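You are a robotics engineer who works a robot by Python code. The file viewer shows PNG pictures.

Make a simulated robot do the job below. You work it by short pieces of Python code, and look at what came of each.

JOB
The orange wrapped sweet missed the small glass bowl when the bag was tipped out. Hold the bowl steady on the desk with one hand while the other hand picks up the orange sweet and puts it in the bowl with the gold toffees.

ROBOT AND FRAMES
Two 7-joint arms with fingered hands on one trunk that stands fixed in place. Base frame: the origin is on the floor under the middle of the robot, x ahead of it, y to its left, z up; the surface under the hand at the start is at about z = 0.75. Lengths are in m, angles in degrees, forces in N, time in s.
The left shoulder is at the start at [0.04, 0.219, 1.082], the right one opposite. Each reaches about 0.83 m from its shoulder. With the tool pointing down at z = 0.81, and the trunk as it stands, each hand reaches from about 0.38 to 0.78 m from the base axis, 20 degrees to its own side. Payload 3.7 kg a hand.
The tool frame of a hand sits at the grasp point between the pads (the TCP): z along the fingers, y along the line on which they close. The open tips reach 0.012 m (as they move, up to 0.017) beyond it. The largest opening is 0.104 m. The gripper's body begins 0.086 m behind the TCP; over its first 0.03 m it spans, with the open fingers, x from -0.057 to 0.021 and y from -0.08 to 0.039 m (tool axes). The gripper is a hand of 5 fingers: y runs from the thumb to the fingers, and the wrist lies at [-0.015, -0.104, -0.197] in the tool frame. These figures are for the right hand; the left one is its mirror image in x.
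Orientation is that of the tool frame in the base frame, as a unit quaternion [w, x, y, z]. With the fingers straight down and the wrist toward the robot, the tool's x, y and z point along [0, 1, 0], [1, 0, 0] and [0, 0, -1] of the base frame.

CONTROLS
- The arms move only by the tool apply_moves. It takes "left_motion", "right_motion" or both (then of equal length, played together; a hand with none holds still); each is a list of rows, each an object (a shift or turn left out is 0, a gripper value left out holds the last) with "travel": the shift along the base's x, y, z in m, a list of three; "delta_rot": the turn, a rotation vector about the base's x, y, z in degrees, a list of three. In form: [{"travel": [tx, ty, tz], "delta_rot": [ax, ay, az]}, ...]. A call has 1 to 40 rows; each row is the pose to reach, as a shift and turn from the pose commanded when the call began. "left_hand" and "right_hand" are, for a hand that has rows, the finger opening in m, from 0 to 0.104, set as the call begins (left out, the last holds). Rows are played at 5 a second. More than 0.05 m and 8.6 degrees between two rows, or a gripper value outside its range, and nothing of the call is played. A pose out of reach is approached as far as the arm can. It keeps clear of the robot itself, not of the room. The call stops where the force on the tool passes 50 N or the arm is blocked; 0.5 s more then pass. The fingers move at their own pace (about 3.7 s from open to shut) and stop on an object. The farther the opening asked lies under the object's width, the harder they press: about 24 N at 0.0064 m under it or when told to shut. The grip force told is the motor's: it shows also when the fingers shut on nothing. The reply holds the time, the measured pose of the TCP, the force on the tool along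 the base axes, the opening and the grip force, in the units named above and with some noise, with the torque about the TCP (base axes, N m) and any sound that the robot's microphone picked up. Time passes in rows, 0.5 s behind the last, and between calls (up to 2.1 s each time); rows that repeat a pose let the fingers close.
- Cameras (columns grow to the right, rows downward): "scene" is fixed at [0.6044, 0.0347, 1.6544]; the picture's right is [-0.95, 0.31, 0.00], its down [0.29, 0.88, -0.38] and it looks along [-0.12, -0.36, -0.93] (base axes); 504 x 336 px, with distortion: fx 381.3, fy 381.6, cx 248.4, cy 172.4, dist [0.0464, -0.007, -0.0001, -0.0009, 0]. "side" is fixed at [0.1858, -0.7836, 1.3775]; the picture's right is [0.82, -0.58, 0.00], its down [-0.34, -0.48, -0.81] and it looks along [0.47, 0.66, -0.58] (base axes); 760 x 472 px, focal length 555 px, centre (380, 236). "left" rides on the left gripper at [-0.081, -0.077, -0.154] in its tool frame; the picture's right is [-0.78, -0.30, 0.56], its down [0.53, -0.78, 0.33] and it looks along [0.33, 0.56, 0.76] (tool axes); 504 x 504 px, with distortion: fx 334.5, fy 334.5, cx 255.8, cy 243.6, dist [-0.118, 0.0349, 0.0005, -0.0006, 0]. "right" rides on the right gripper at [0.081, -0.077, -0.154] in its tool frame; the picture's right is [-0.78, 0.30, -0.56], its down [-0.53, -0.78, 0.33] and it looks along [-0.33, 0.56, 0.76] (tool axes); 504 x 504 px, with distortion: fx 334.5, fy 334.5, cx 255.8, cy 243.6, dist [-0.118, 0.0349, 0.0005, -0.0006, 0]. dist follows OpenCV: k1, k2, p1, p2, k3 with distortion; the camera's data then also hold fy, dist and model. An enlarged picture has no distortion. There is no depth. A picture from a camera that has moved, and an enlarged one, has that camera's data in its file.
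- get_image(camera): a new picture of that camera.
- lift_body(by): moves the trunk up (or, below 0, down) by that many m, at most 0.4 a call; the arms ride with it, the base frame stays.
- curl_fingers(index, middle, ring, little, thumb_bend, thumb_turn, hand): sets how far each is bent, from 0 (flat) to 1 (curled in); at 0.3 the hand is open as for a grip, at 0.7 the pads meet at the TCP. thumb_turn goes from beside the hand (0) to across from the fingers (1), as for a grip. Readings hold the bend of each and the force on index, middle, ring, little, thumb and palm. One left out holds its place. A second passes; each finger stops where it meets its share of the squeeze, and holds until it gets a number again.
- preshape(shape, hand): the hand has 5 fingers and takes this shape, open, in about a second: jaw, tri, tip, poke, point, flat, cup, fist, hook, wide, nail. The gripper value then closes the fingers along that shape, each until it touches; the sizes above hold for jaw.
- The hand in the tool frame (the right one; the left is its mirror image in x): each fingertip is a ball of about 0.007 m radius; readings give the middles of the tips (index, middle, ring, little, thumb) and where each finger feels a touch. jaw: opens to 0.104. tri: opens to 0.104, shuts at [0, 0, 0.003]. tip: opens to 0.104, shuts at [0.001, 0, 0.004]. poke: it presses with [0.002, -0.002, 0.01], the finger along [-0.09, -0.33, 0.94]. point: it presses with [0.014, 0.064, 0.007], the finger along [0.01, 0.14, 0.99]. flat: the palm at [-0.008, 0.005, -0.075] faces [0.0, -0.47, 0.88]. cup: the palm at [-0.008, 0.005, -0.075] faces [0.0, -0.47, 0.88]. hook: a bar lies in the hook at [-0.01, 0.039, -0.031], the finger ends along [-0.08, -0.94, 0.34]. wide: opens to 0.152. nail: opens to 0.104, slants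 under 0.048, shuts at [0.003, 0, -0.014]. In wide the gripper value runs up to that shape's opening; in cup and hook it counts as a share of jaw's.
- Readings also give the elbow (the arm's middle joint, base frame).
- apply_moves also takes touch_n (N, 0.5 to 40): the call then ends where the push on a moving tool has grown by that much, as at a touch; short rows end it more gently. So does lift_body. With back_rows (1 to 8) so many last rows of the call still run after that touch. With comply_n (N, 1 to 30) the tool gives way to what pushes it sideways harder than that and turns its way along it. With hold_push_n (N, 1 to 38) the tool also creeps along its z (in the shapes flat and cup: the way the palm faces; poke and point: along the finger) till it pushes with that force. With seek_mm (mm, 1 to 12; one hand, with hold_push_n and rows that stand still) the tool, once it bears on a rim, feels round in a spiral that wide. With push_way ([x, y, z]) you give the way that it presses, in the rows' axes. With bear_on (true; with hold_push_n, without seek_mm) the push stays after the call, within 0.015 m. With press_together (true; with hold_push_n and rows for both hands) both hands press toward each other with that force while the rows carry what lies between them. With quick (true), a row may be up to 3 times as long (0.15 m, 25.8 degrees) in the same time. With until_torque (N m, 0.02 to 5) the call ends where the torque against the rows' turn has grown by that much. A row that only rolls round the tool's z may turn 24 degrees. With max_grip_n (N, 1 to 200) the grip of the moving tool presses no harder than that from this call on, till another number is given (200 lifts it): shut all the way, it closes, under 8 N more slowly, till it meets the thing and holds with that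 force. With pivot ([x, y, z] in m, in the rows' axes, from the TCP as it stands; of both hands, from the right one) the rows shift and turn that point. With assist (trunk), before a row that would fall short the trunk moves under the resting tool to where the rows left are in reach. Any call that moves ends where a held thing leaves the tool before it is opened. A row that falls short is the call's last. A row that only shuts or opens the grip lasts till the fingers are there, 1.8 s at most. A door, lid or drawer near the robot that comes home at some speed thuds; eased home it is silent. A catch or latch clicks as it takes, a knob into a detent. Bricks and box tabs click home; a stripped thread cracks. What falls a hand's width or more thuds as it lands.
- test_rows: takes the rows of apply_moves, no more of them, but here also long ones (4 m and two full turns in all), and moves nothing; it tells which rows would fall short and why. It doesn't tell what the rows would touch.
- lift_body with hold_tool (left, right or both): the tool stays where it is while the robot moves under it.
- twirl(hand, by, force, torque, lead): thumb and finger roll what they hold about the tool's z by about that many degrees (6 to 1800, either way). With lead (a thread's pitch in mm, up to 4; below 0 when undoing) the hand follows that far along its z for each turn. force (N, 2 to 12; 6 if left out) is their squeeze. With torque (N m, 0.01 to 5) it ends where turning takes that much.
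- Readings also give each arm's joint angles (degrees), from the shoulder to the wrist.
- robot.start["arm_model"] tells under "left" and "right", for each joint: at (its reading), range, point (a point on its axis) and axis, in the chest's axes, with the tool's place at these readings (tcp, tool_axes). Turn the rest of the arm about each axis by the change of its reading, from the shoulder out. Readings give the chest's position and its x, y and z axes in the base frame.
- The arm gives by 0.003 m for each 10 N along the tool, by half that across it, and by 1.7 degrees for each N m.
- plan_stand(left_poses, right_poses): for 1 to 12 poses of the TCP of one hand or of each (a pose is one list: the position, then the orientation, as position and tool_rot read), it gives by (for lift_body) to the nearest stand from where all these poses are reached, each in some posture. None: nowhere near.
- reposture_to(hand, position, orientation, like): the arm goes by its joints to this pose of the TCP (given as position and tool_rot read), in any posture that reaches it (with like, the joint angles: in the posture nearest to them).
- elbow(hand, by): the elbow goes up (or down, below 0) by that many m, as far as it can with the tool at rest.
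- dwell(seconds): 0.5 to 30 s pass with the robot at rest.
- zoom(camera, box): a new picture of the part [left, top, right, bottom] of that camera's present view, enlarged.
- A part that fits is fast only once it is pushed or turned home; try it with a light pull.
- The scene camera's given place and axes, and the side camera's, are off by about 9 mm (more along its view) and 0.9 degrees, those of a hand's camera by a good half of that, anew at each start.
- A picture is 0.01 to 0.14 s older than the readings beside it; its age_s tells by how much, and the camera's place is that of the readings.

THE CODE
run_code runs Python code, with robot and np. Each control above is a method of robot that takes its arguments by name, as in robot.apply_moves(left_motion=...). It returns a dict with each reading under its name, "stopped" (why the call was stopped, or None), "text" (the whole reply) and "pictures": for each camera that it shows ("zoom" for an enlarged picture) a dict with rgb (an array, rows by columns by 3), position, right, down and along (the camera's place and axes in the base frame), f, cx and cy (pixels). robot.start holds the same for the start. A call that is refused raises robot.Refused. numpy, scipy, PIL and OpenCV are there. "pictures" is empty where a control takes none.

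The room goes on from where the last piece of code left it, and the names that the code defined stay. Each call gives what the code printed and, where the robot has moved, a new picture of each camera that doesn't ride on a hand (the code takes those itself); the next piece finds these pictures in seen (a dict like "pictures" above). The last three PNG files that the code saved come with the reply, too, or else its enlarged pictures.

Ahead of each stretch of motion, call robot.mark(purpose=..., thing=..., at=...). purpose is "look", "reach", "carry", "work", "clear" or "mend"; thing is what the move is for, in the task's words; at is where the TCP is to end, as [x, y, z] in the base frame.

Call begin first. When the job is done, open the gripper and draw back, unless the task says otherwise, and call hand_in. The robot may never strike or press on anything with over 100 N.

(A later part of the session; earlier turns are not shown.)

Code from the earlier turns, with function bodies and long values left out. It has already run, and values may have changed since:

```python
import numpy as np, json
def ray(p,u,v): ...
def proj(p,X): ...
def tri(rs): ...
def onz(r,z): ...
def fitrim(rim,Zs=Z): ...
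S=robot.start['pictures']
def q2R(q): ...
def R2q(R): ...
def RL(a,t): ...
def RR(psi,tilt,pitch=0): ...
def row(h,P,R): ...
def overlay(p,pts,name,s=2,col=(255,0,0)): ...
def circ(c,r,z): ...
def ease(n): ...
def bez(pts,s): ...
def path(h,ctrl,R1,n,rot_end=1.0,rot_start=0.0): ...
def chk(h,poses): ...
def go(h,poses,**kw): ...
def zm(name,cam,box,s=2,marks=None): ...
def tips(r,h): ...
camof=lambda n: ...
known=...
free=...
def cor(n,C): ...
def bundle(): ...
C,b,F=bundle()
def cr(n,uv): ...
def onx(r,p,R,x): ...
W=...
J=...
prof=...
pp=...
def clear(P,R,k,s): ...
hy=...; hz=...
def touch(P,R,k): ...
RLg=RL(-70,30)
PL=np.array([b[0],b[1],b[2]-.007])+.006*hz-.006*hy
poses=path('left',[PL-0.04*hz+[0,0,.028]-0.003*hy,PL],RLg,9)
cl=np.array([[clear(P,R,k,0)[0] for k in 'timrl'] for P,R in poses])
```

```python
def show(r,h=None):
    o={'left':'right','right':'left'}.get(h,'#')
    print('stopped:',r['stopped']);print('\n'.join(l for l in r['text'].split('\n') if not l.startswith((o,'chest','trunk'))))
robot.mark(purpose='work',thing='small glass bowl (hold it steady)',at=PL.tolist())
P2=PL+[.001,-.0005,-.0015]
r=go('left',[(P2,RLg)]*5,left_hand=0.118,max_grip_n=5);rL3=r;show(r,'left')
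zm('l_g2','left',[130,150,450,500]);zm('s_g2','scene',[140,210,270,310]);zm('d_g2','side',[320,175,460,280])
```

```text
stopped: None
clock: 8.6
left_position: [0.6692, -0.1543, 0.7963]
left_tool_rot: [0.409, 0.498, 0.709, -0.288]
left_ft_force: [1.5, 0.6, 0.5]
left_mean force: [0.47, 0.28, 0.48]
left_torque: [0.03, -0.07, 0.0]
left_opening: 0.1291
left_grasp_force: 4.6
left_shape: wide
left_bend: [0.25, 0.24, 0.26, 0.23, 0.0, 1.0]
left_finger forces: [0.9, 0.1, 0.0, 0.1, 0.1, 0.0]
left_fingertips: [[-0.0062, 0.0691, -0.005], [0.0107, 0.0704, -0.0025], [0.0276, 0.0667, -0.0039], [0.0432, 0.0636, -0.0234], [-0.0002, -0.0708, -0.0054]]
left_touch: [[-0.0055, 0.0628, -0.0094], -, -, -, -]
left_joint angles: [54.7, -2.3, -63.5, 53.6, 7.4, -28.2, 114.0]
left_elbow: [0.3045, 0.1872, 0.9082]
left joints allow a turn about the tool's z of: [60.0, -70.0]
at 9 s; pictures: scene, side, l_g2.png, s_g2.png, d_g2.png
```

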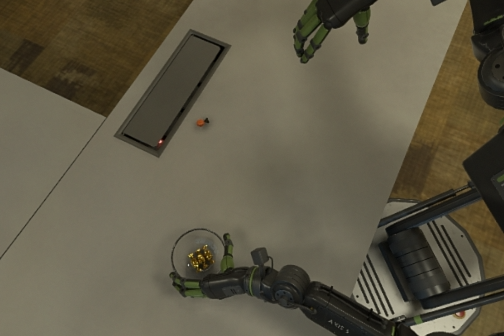

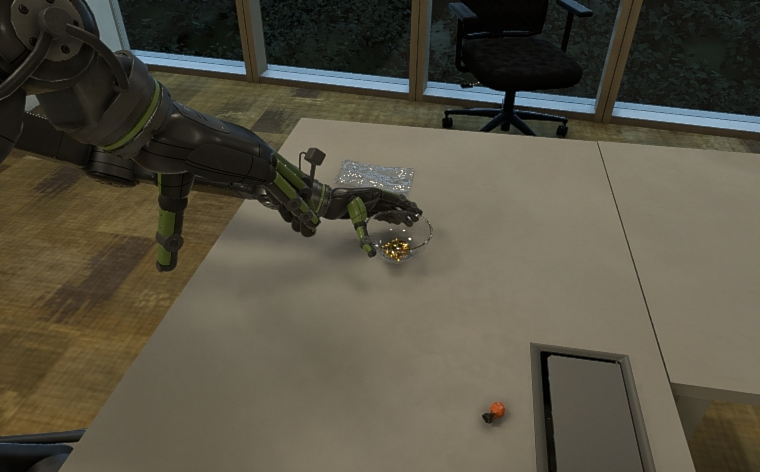

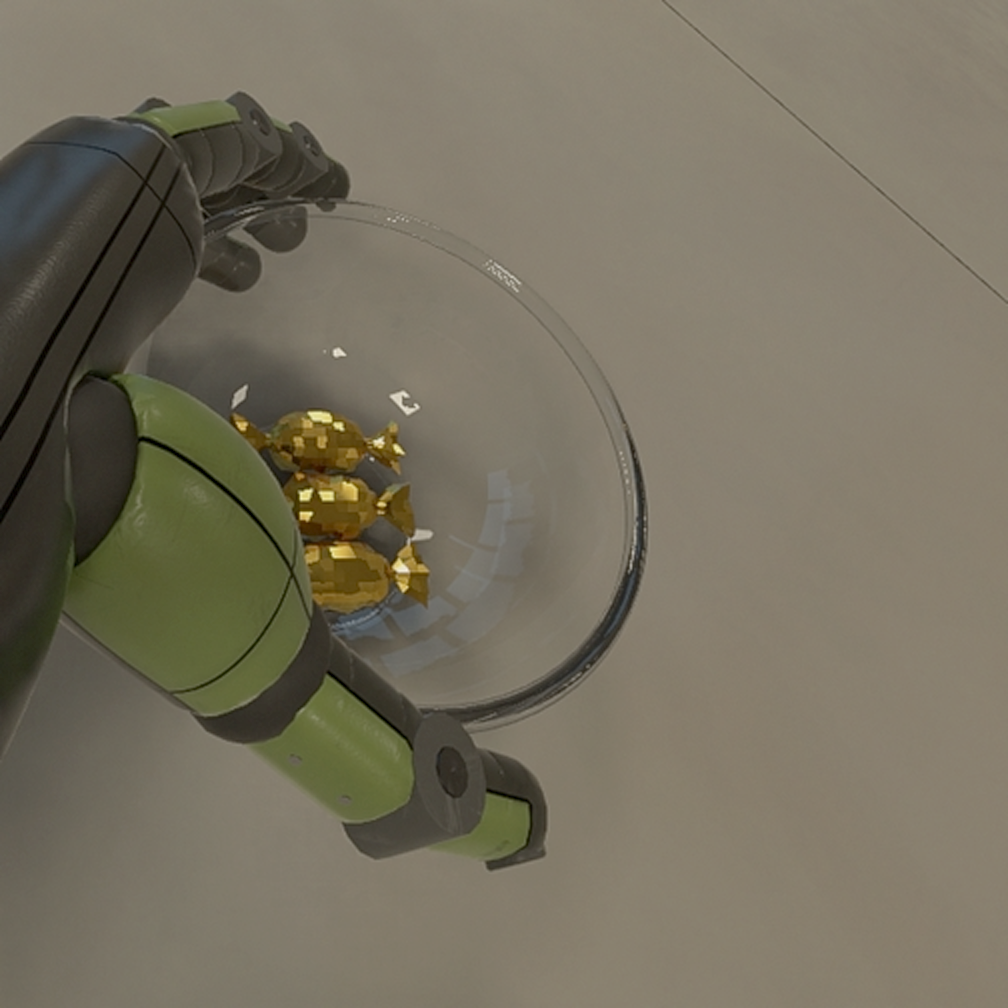

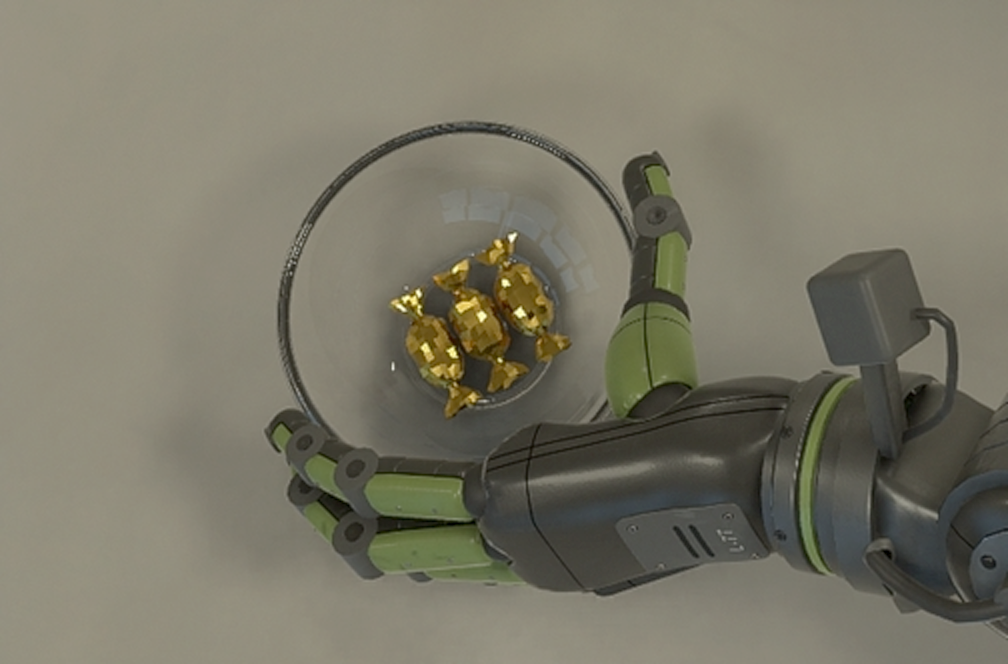

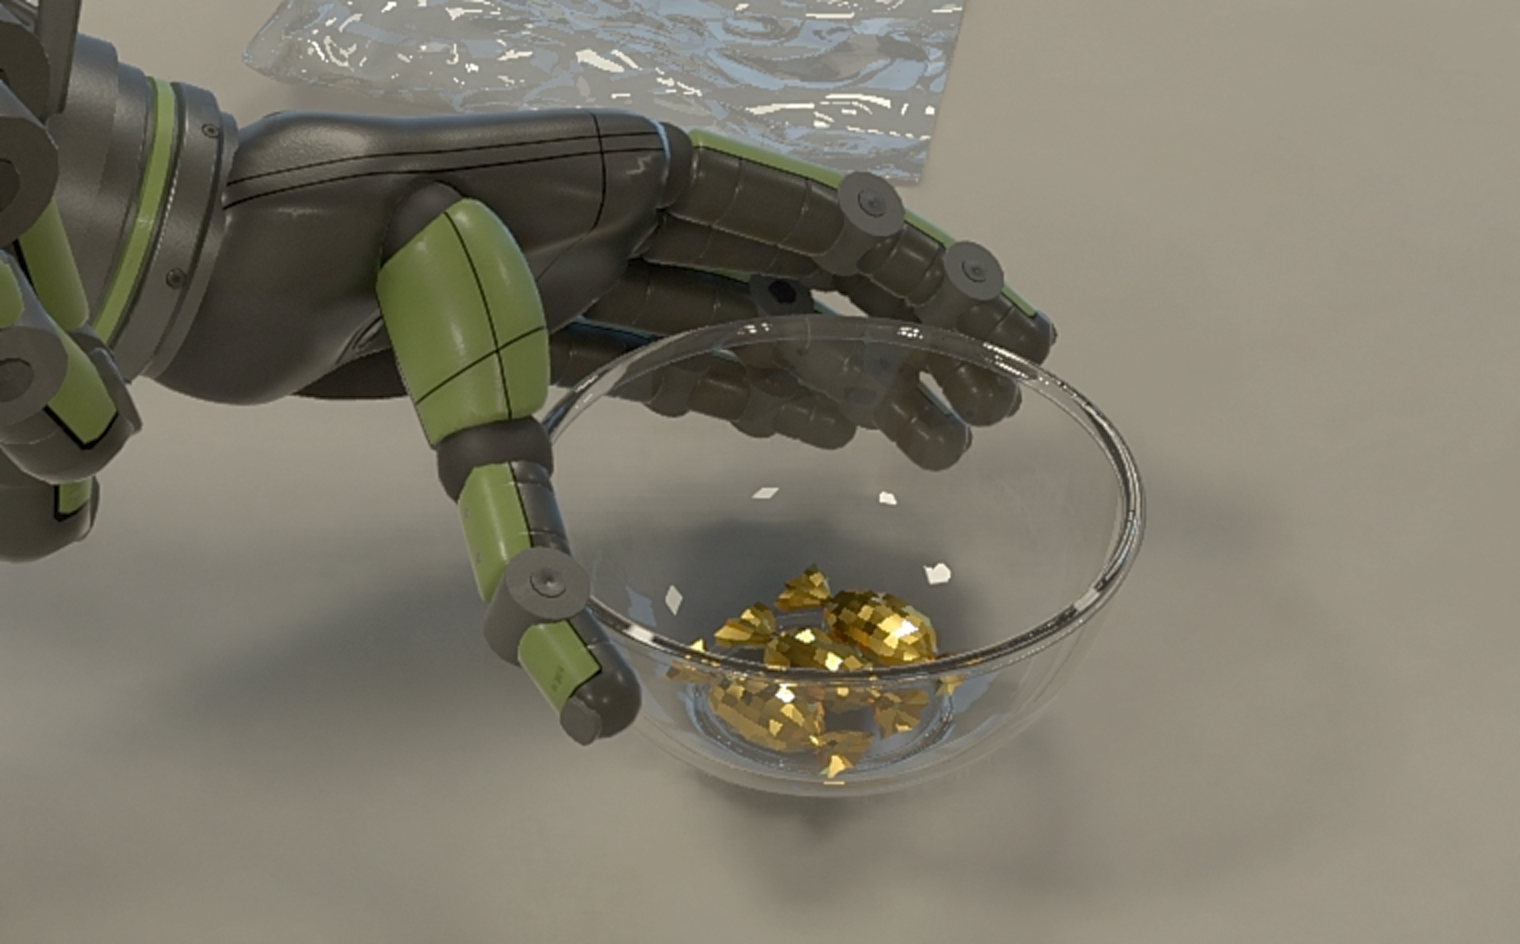

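```python
SW=F['ball'].copy()
robot.mark(purpose='reach',thing='orange wrapped sweet',at=(SW+[0,0,.004]).tolist())
r=robot.preshape(shape='tri',hand='right');show(r);rR0=r
zm('s_g3','scene',[140,210,270,310]);zm('d_g3','side',[320,175,460,280]);zm('r_t','right',[150,150,400,480],marks=tips(r,'right'))
```

```text
stopped: None
clock: 9.5
left_position: [0.6682, -0.1549, 0.7973]
left_tool_rot: [0.409, 0.498, 0.708, -0.288]
left_ft_force: [0.0, 0.9, 2.1]
left_torque: [0.01, -0.06, 0.02]
left_opening: 0.1197
left_grasp_force: 4.5
left_shape: wide
left_bend: [0.26, 0.28, 0.29, 0.29, 0.04, 0.98]
left_finger forces: [3.8, 0.0, 0.0, 0.1, 3.0, 0.0]
left_fingertips: [[-0.0059, 0.0672, -0.0013], [0.0113, 0.0627, 0.0012], [0.0267, 0.0598, 0.0003], [0.0427, 0.0584, -0.02], [-0.0003, -0.0656, -0.0025]]
left_touch: [[-0.007, 0.0615, -0.0057], -, -, -, [-0.0003, -0.0591, -0.0143]]
left_joint angles: [54.7, -2.3, -63.4, 53.7, 7.2, -28.3, 114.0]
left_elbow: [0.2996, 0.1876, 0.9054]
right_position: [0.3095, -0.3834, 1.0823]
right_tool_rot: [-0.002, 0.707, 0.707, 0.0]
right_ft_force: [-0.2, 0.7, 0.4]
right_torque: [0.02, 0.01, -0.02]
right_opening: 0.1022
right_grasp_force: 0.1
right_shape: tri
right_bend: [0.31, 0.3, 0.93, 0.92, 0.3, 0.97]
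right_finger forces: [0.0, 0.0, 0.0, 0.1, 0.0, 0.0]
right_fingertips: [[0.0084, 0.0588, 0.0033], [-0.0086, 0.0591, 0.0034], [-0.0245, -0.0073, -0.0528], [-0.0368, -0.0094, -0.0553], [-0.0003, -0.0591, 0.0017]]
right_joint angles: [55.9, 107.9, -16.6, 126.1, 105.5, -82.7, 29.6]
right_elbow: [-0.0224, -0.5206, 1.1517]
r_t [[482.0, 213.0], [537.0, 252.0], [736.0, 500.0], [798.0, 545.0], [333.0, 772.0]]
at 9 s; pictures: scene, side, s_g3.png, d_g3.png, r_t.png
```

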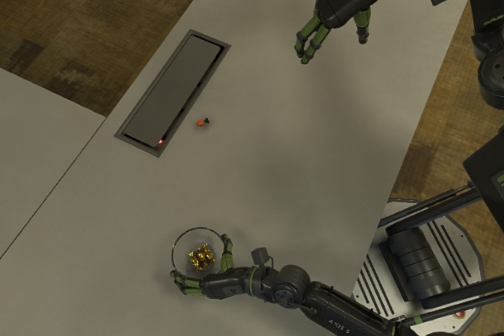

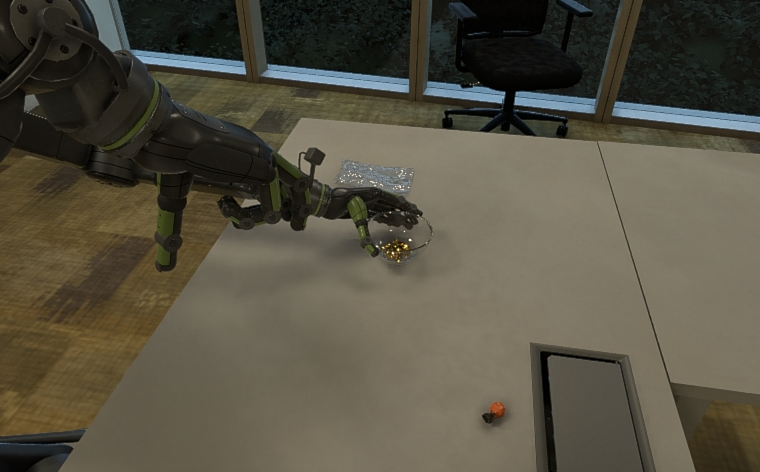

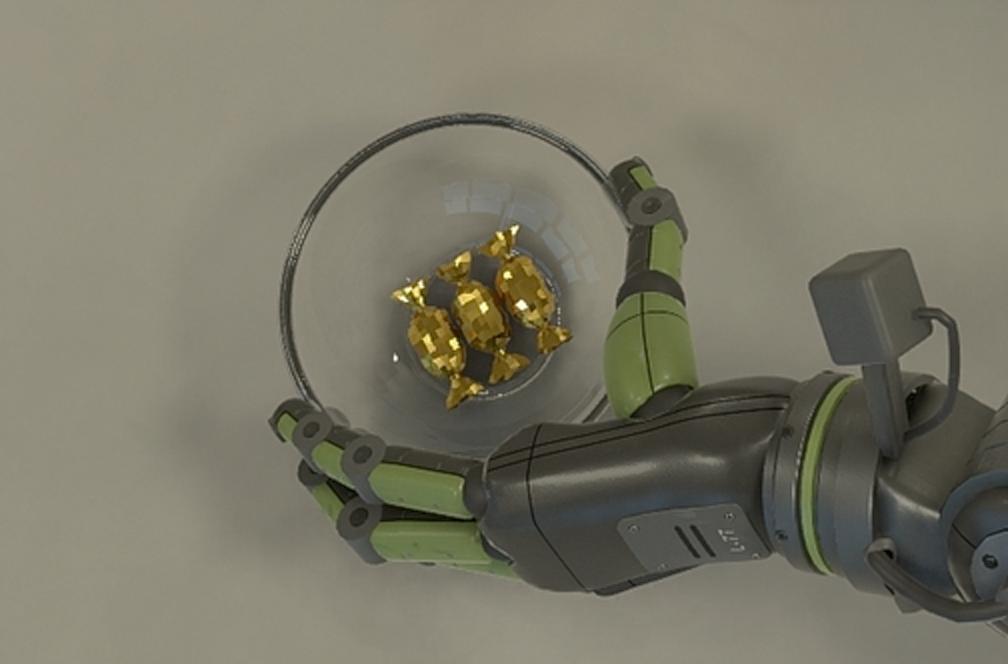

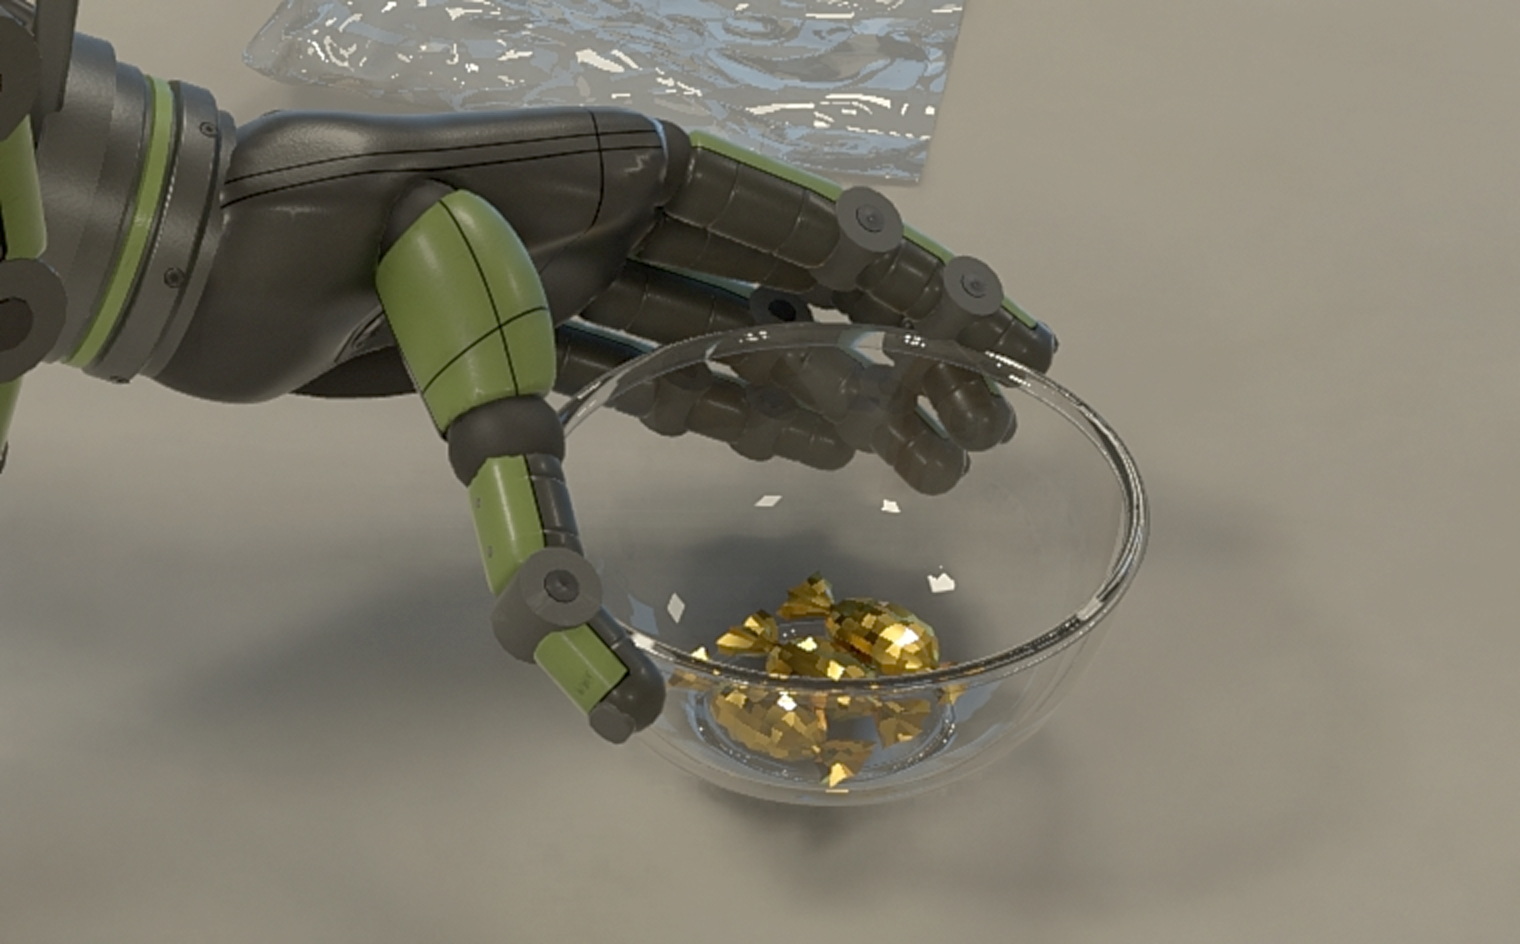

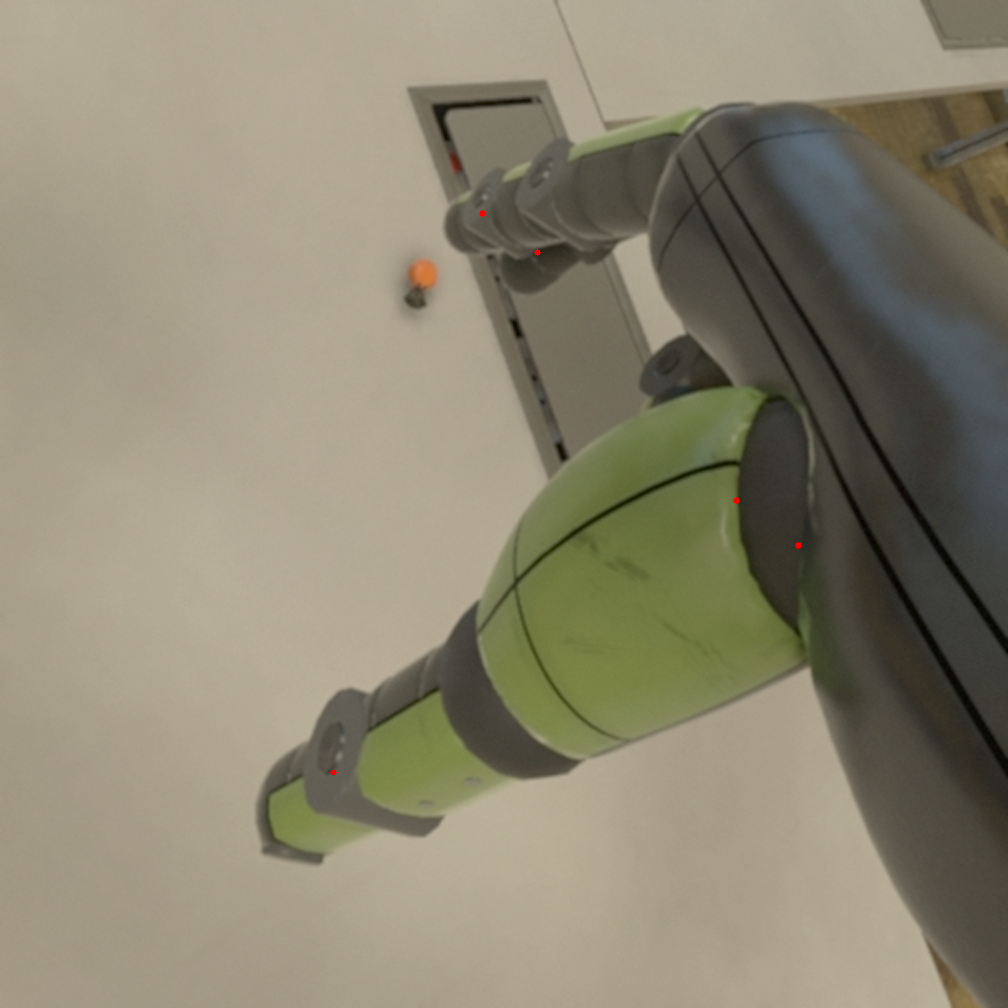

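```python
TR2=tips(rR0,'right')
known+= [('r_t',TR2[0],(473,224)),('r_t',TR2[1],(527,266)),('r_t',TR2[4],(302,808))]
C,b,F=bundle();SW=F['ball'].copy()
for psi,t,pi in [(65,12,0),(70,15,0),(70,18,0),(75,20,0),(70,15,5),(80,20,0)]:
    R=RR(psi,t,pi);P=SW+[0,0,.003]
    w=P+R.apply([-0.015,-0.104,-0.197])
    r=robot.test_rows(right_motion=[row('right',P+[0,0,.05],R),row('right',P,R),row('right',P+[.006,-.006,-.006],R)])
    print(psi,t,pi,np.linalg.norm(w-[.04,-.219,1.082]).round(3),r['text'].split('\n')[0])
```

```text
rms 0.6989422317859852 max 2.960795443907009
rim [ 0.6718 -0.1473  0.8038  0.0594] [0.0005 0.0005 0.0006 0.0002] ball sd [0.0011 0.001  0.0016]
scene [-0.0027 -0.0045 -0.0003] [ 0.1151 -0.4882  0.1712]
side [ 0.0011 -0.0003  0.005 ] [-0.6366 -0.1135 -0.379 ]
left [-0.0004 -0.0053 -0.0064] [ 0.0256  0.3617 -0.13  ]
right [ 0.0033 -0.0032  0.0043] [-0.1385 -0.1718 -0.4896]
{'ball': array([ 0.5774, -0.4998,  0.7564]), 'tail': array([ 0.5577, -0.5016,  0.757 ]), 'n1': array([ 0.6747, -0.1616,  0.7603]), 'n2': array([ 0.6683, -0.134 ,  0.7609]), 'n3': array([ 0.692 , -0.1572,  0.761 ]), 'n4': array([ 0.6858, -0.1299,  0.7612])}
65 12 0 0.608 right hand would fall short: row 3 (row 3: the arm is stretched; short by 0.004 m and 0.0 degrees; the last pose is in reach with the trunk moved by -0.05 m; with assist the robot looks for a place from which the rows are in reach)
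70 15 0 0.608 right hand would fall short: row 3 (row 3: the arm is stretched; short by 0.004 m and 0.0 degrees; the last pose is in reach with the trunk moved by -0.05 m; with assist the robot looks for a place from which the rows are in reach)
70 18 0 0.599 every row is in reach
75 20 0 0.603 every row is in reach
70 15 5 0.615 right hand would fall short: row 3 (row 3: joint 4 at its end (1 is at the shoulder); short by 0.012 m and 0.0 degrees; the last pose is in reach with the trunk moved by -0.05 m; with assist the robot looks for a place from which the rows are in reach)
80 20 0 0.613 right hand would fall short: row 3 (row 3: the arm is stretched; short by 0.009 m and 0.0 degrees; the last pose is in reach with the trunk moved by -0.05 m; with assist the robot looks for a place from which the rows are in reach)
at 9 s; pictures: scene, side
```

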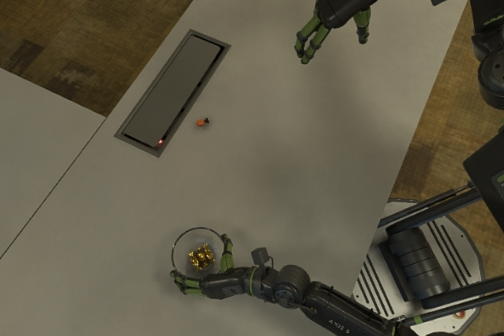

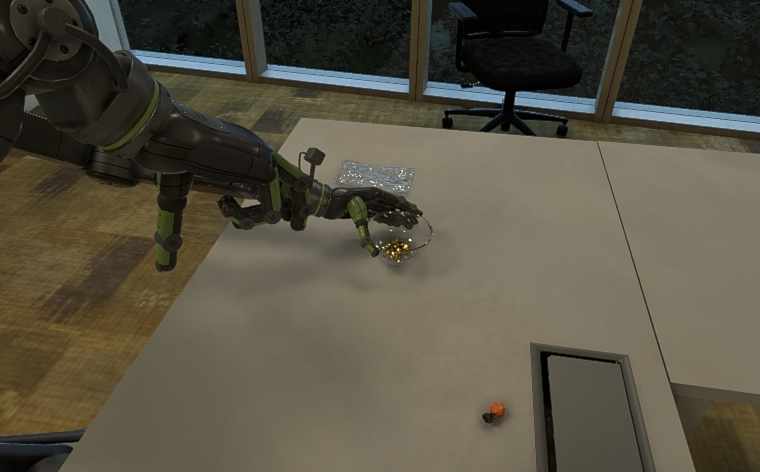

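```python
RRg=RR(66,19);zr=RRg.as_matrix()[:,2]
PR=SW-0.005*zr
preR=PR-0.04*zr
poses=path('right',[preR-0.08*zr+[0,0,.04],preR],RRg,18,rot_end=0.92)
print(chk('right',poses),preR)
t=robot.test_rows(right_motion=[row('right',*p) for p in poses]);print(t['text'])
if 'every row' in t['text']:
    robot.mark(purpose='reach',thing='orange wrapped sweet',at=PR.tolist())
    r=go('right',poses,right_hand=0.046);rR1=r;show(r)
    T1=tips(r,'right')
    zm('r_p','right',[130,210,330,410])
    u,v=proj(S['side'],preR)[0];zm('d_p','side',[int(u-80),int(v-60),int(u+80),int(v+40)])
    u,v=proj(S['scene'],preR)[0];zm('s_p','scene',[int(u-45),int(v-30),int(u+45),int(v+30)])
```

```text
(np.float64(0.03804325354835017), np.float64(6.455948751640097)) [ 0.564  -0.4938  0.7989]
every row is in reach
right fingertips at the last pose, as now bent (base frame): [[0.58, -0.437, 0.795], [0.595, -0.442, 0.8], [0.566, -0.502, 0.858], [0.574, -0.508, 0.865], [0.539, -0.547, 0.799]]
stopped: None
clock: 14.2
left_position: [0.6686, -0.1551, 0.7969]
left_tool_rot: [0.409, 0.498, 0.709, -0.288]
left_ft_force: [0.5, 1.0, 2.0]
left_torque: [0.03, -0.05, 0.01]
left_opening: 0.1177
left_grasp_force: 0.3
left_shape: wide
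left_bend: [0.26, 0.28, 0.31, 0.31, 0.0, 0.97]
left_finger forces: [1.8, 0.0, 0.0, 0.1, 1.1, 0.0]
left_fingertips: [[-0.007, 0.0662, -0.0009], [0.011, 0.0627, 0.0016], [0.0268, 0.0578, 0.0003], [0.0423, 0.0573, -0.019], [-0.0006, -0.0679, -0.0034]]
left_touch: [[-0.0071, 0.0603, -0.0058], -, -, -, [0.0004, -0.0592, -0.0193]]
left_joint angles: [54.6, -2.2, -63.4, 54.1, 7.2, -28.5, 114.1]
left_elbow: [0.3032, 0.1911, 0.907]
right_position: [0.5623, -0.4919, 0.8019]
right_tool_rot: [0.161, 0.208, 0.964, -0.031]
right_ft_force: [0.4, 0.4, 0.7]
right_torque: [0.01, 0.02, -0.04]
right_opening: 0.0457
right_grasp_force: 0.1
right_shape: tri
right_bend: [0.52, 0.52, 0.95, 0.96, 0.52, 1.0]
right_finger forces: [0.1, 0.0, 0.0, 0.0, 0.0, 0.0]
right_fingertips: [[0.0094, 0.0302, 0.0047], [-0.0078, 0.0299, 0.0044], [-0.0242, -0.0068, -0.0552], [-0.0369, -0.0084, -0.062], [0.0002, -0.031, 0.0031]]
right_joint angles: [51.1, 57.3, -35.0, 54.7, 96.9, -72.0, -90.0]
right_elbow: [0.1892, -0.4794, 0.9813]
right joints allow a turn about the tool's z of: [50.0, -40.0]
at 14 s; pictures: scene, side, r_p.png, d_p.png, s_p.png
```

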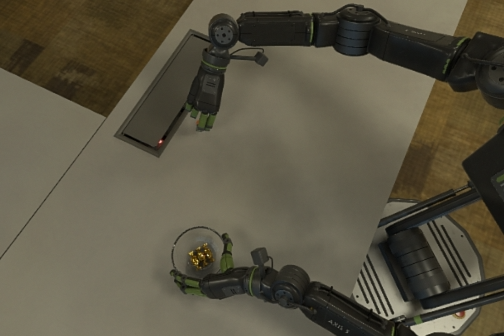

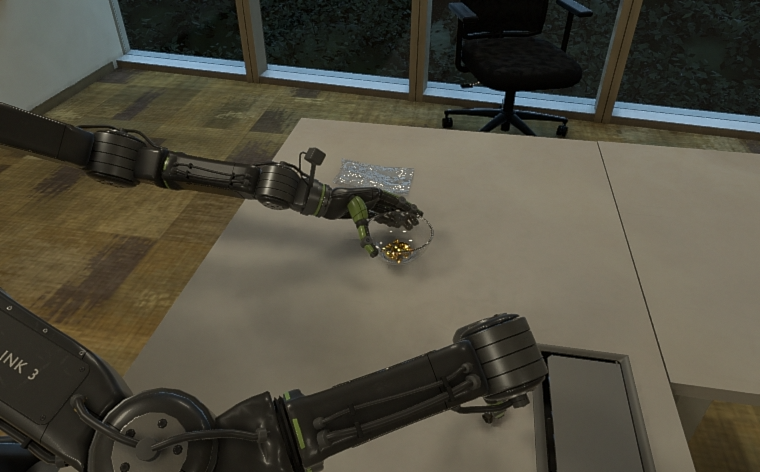

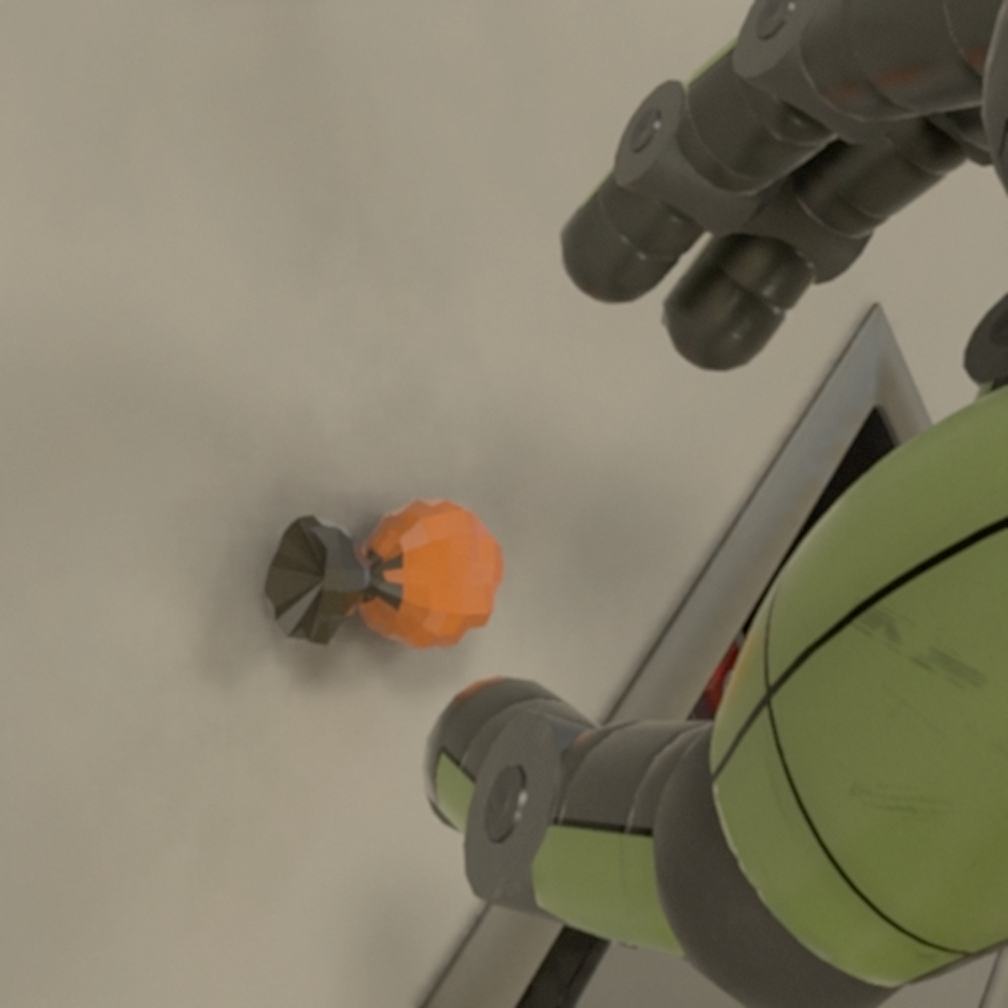

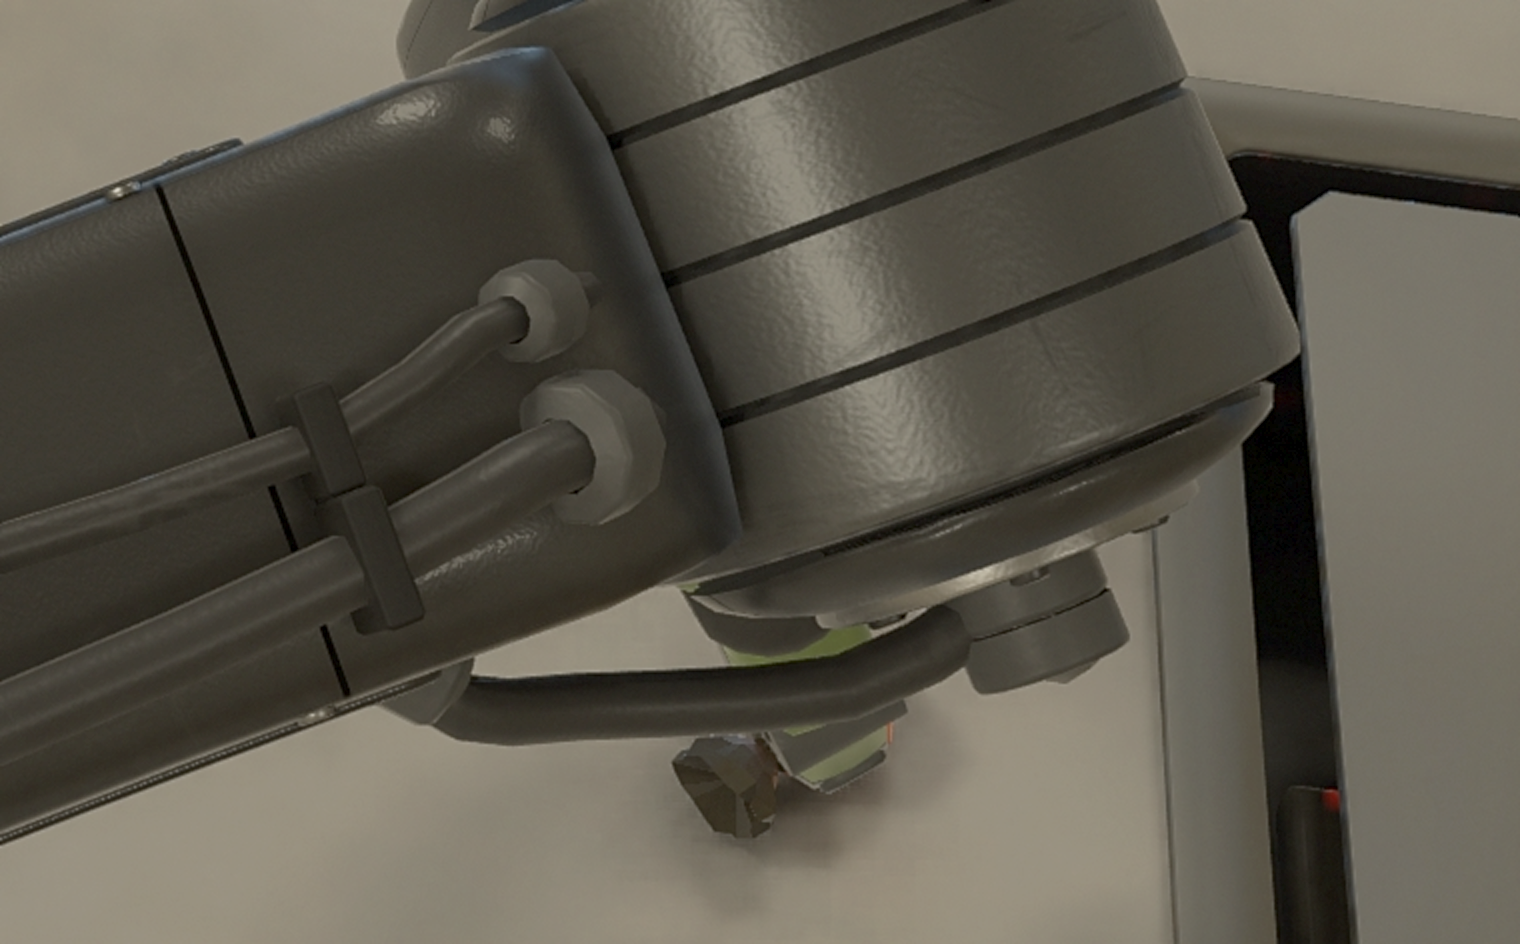

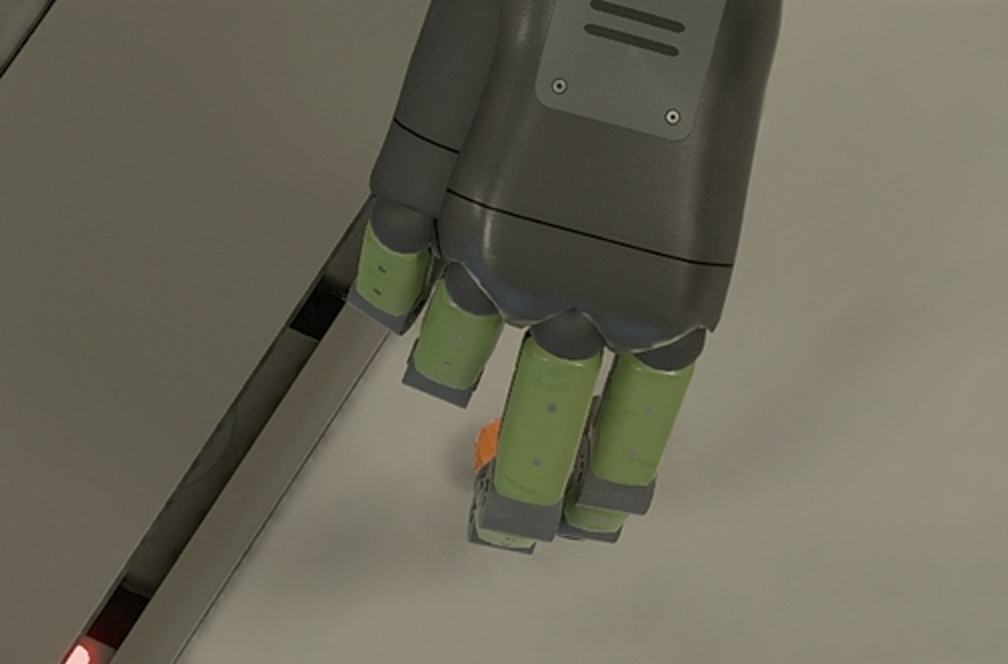

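```python
known+=[('r_p',T1[0],(614,249)),('r_p',T1[1],(719,315)),('r_p',T1[4],(503,757))]
free['ball'].append(('r_p',(430,574)));free['tail'].append(('r_p',(314,580)))
C,b,F=bundle();SW=F['ball'].copy()
p=cor('r_p',C);d=np.linalg.norm(SW-p['position']);print('diam',146/2/p['f']*((SW-p['position'])@p['along']))
print('ball in tool',q2R(rR1['right_tool_rot']).inv().apply(SW-rR1['right_position']))
print(proj(p,np.vstack([T1[[0,1,4]],SW]))*2)
zm('s_g4','scene',[140,210,270,310]);zm('d_g4','side',[320,175,460,280])
```

```text
rms 0.7125367970965888 max 2.9888694960530224
rim [ 0.6718 -0.1474  0.8039  0.0594] [0.0005 0.0004 0.0006 0.0002] ball sd [0.0009 0.0006 0.0011]
scene [-0.0025 -0.0036 -0.0005] [ 0.1767 -0.5059  0.1649]
side [ 0.0008 -0.0004  0.0055] [-0.6418 -0.097  -0.4457]
left [-0.0003 -0.0053 -0.0064] [ 0.0219  0.3566 -0.1482]
right [ 0.0024 -0.0019  0.0041] [-0.002  -0.0507 -0.5018]
{'ball': array([ 0.5775, -0.4998,  0.7573]), 'tail': array([ 0.5578, -0.5017,  0.7576]), 'n1': array([ 0.6748, -0.1616,  0.7605]), 'n2': array([ 0.6683, -0.134 ,  0.761 ]), 'n3': array([ 0.692 , -0.1572,  0.7612]), 'n4': array([ 0.6858, -0.13  ,  0.7614])}
diam 0.019715809695800238
ball in tool [-0.0018 -0.0013  0.0477]
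[[610.0794 252.1955]
 [716.111  324.7592]
 [502.2133 769.7171]
 [426.7573 573.9595]]
at 14 s; pictures: s_g4.png, d_g4.png
```

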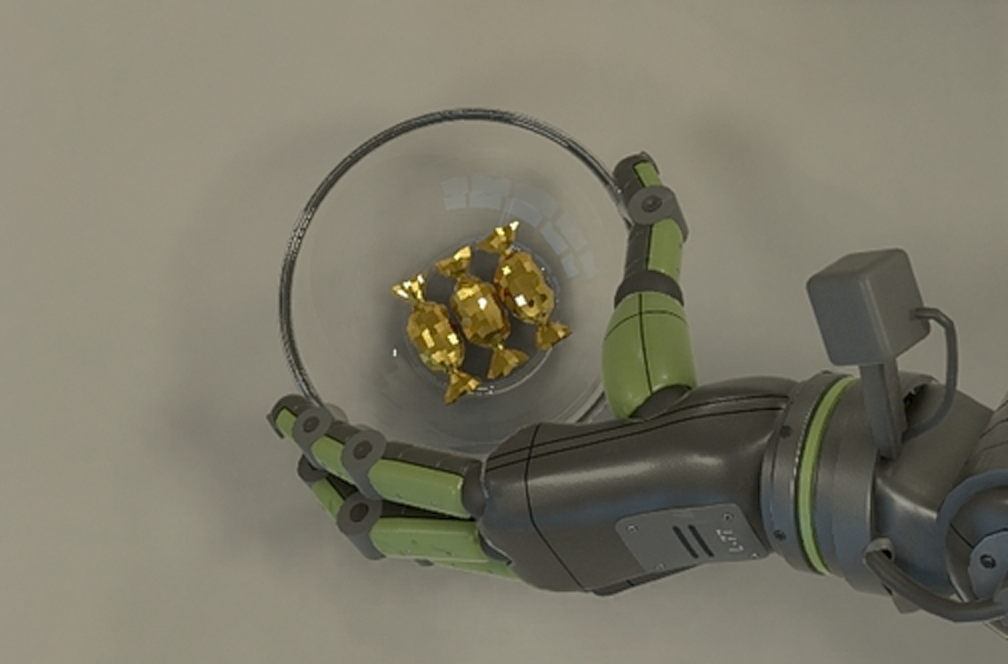

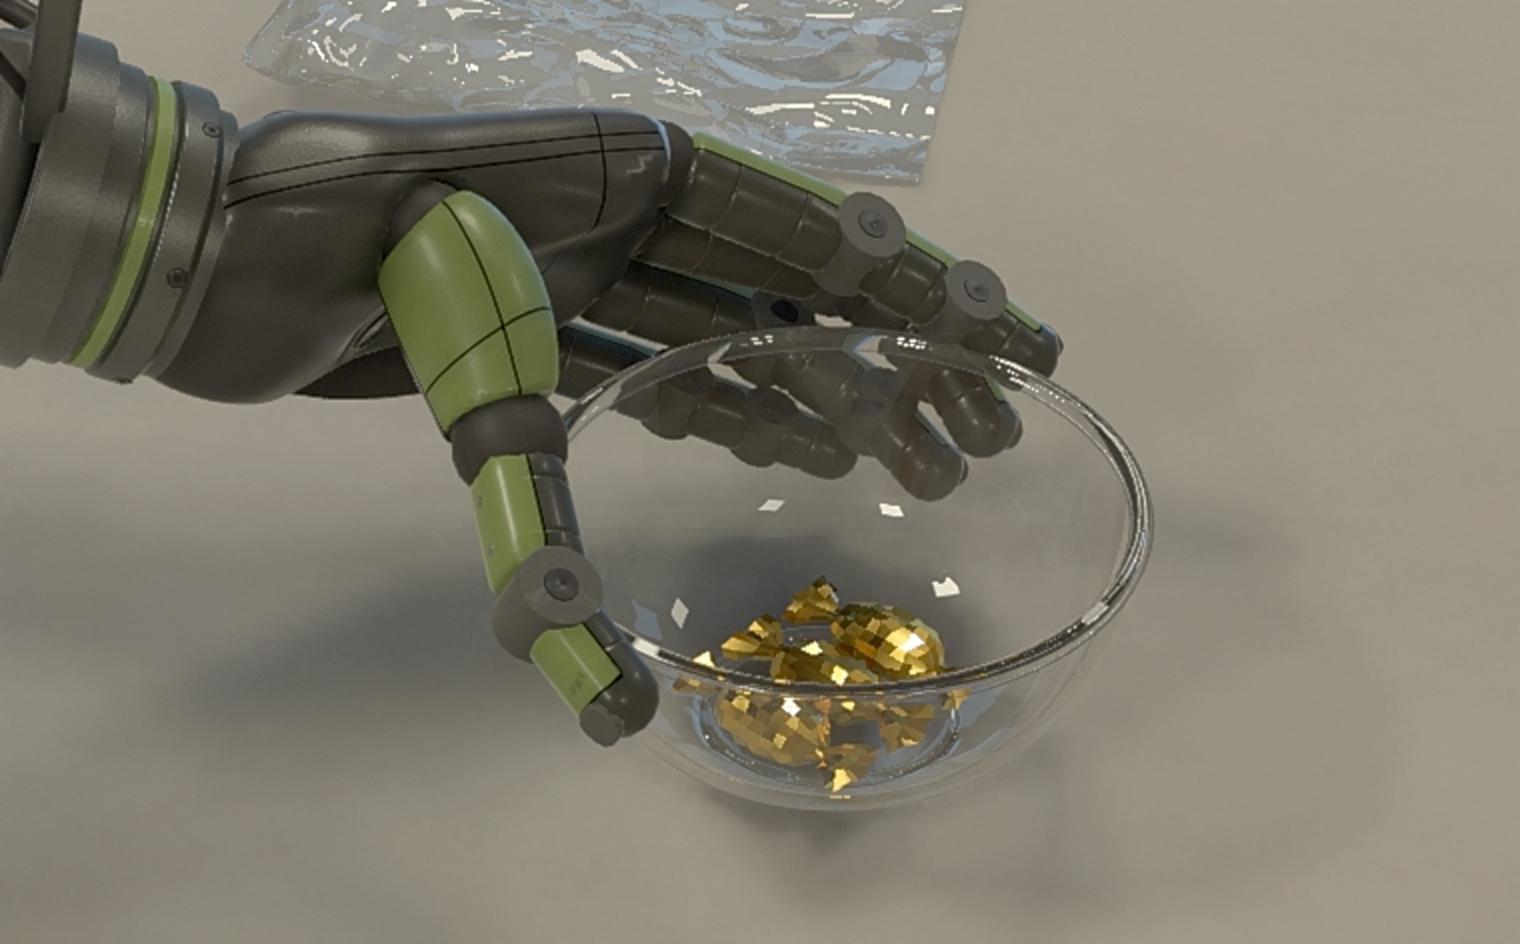

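```python
xr=RRg.as_matrix()[:,0]
PR=SW-0.0042*zr-0.0006*xr+[0,0,.0015];print(PR)
poses=path('right',[PR],RRg,8)
robot.mark(purpose='reach',thing='orange wrapped sweet',at=PR.tolist())
r=go('right',poses,left_motion=[{'travel':[0,0,0]}]*8,left_hand=0.111,max_grip_n=5);rR2=r;show(r)
print(tips(r,'right'))
zm('r_p2','right',[160,210,360,410]);zm('s_g5','scene',[140,210,270,310]);zm('d_g5','side',[320,175,460,280])
```

```text
[ 0.5768 -0.4995  0.7629]
stopped: None
clock: 15.9
left_position: [0.6683, -0.1551, 0.7973]
left_tool_rot: [0.409, 0.498, 0.709, -0.288]
left_ft_force: [0.4, -0.3, 2.2]
left_torque: [0.05, -0.05, -0.01]
left_opening: 0.1155
left_grasp_force: 5.3
left_shape: wide
left_bend: [0.25, 0.29, 0.32, 0.33, 0.1, 0.97]
left_finger forces: [5.3, 0.7, 0.0, 0.1, 6.9, 0.0]
left_fingertips: [[-0.0064, 0.0667, -0.0013], [0.0107, 0.0609, 0.0024], [0.0264, 0.0572, 0.0004], [0.0435, 0.055, -0.0195], [-0.0002, -0.0642, -0.002]]
left_touch: [[-0.0066, 0.061, -0.0053], [0.0085, 0.0546, 0.0035], -, -, [-0.0019, -0.0579, -0.0119]]
left_joint angles: [54.6, -2.2, -63.4, 54.2, 7.2, -28.6, 114.1]
left_elbow: [0.3032, 0.1911, 0.907]
right_position: [0.575, -0.4995, 0.765]
right_tool_rot: [0.161, 0.207, 0.964, -0.031]
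right_ft_force: [0.2, -0.4, 0.9]
right_torque: [0.02, -0.02, 0.0]
right_opening: 0.0457
right_grasp_force: 0.1
right_shape: tri
right_bend: [0.52, 0.52, 0.95, 0.96, 0.52, 1.0]
right_finger forces: [0.8, 0.0, 0.1, 0.1, 0.0, 0.1]
right_fingertips: [[0.0094, 0.0302, 0.0047], [-0.0078, 0.0299, 0.0044], [-0.0242, -0.0068, -0.0552], [-0.0369, -0.0084, -0.062], [0.0002, -0.031, 0.0031]]
right_touch: [[0.0128, 0.0309, 0.0122], -, -, -, -]
right_joint angles: [52.9, 51.9, -35.3, 43.7, 95.7, -71.2, -97.6]
right_elbow: [0.2121, -0.4617, 0.9727]
left joints allow a turn about the tool's z of: [60.0, -70.0]
right joints allow a turn about the tool's z of: [50.0, -20.0]
[[ 0.5807 -0.4689  0.7577]
 [ 0.5953 -0.4758  0.7636]
 [ 0.5766 -0.5081  0.825 ]
 [ 0.5849 -0.5137  0.8355]
 [ 0.5631 -0.5281  0.7618]]
at 16 s; pictures: scene, side, r_p2.png, s_g5.png, d_g5.png
```

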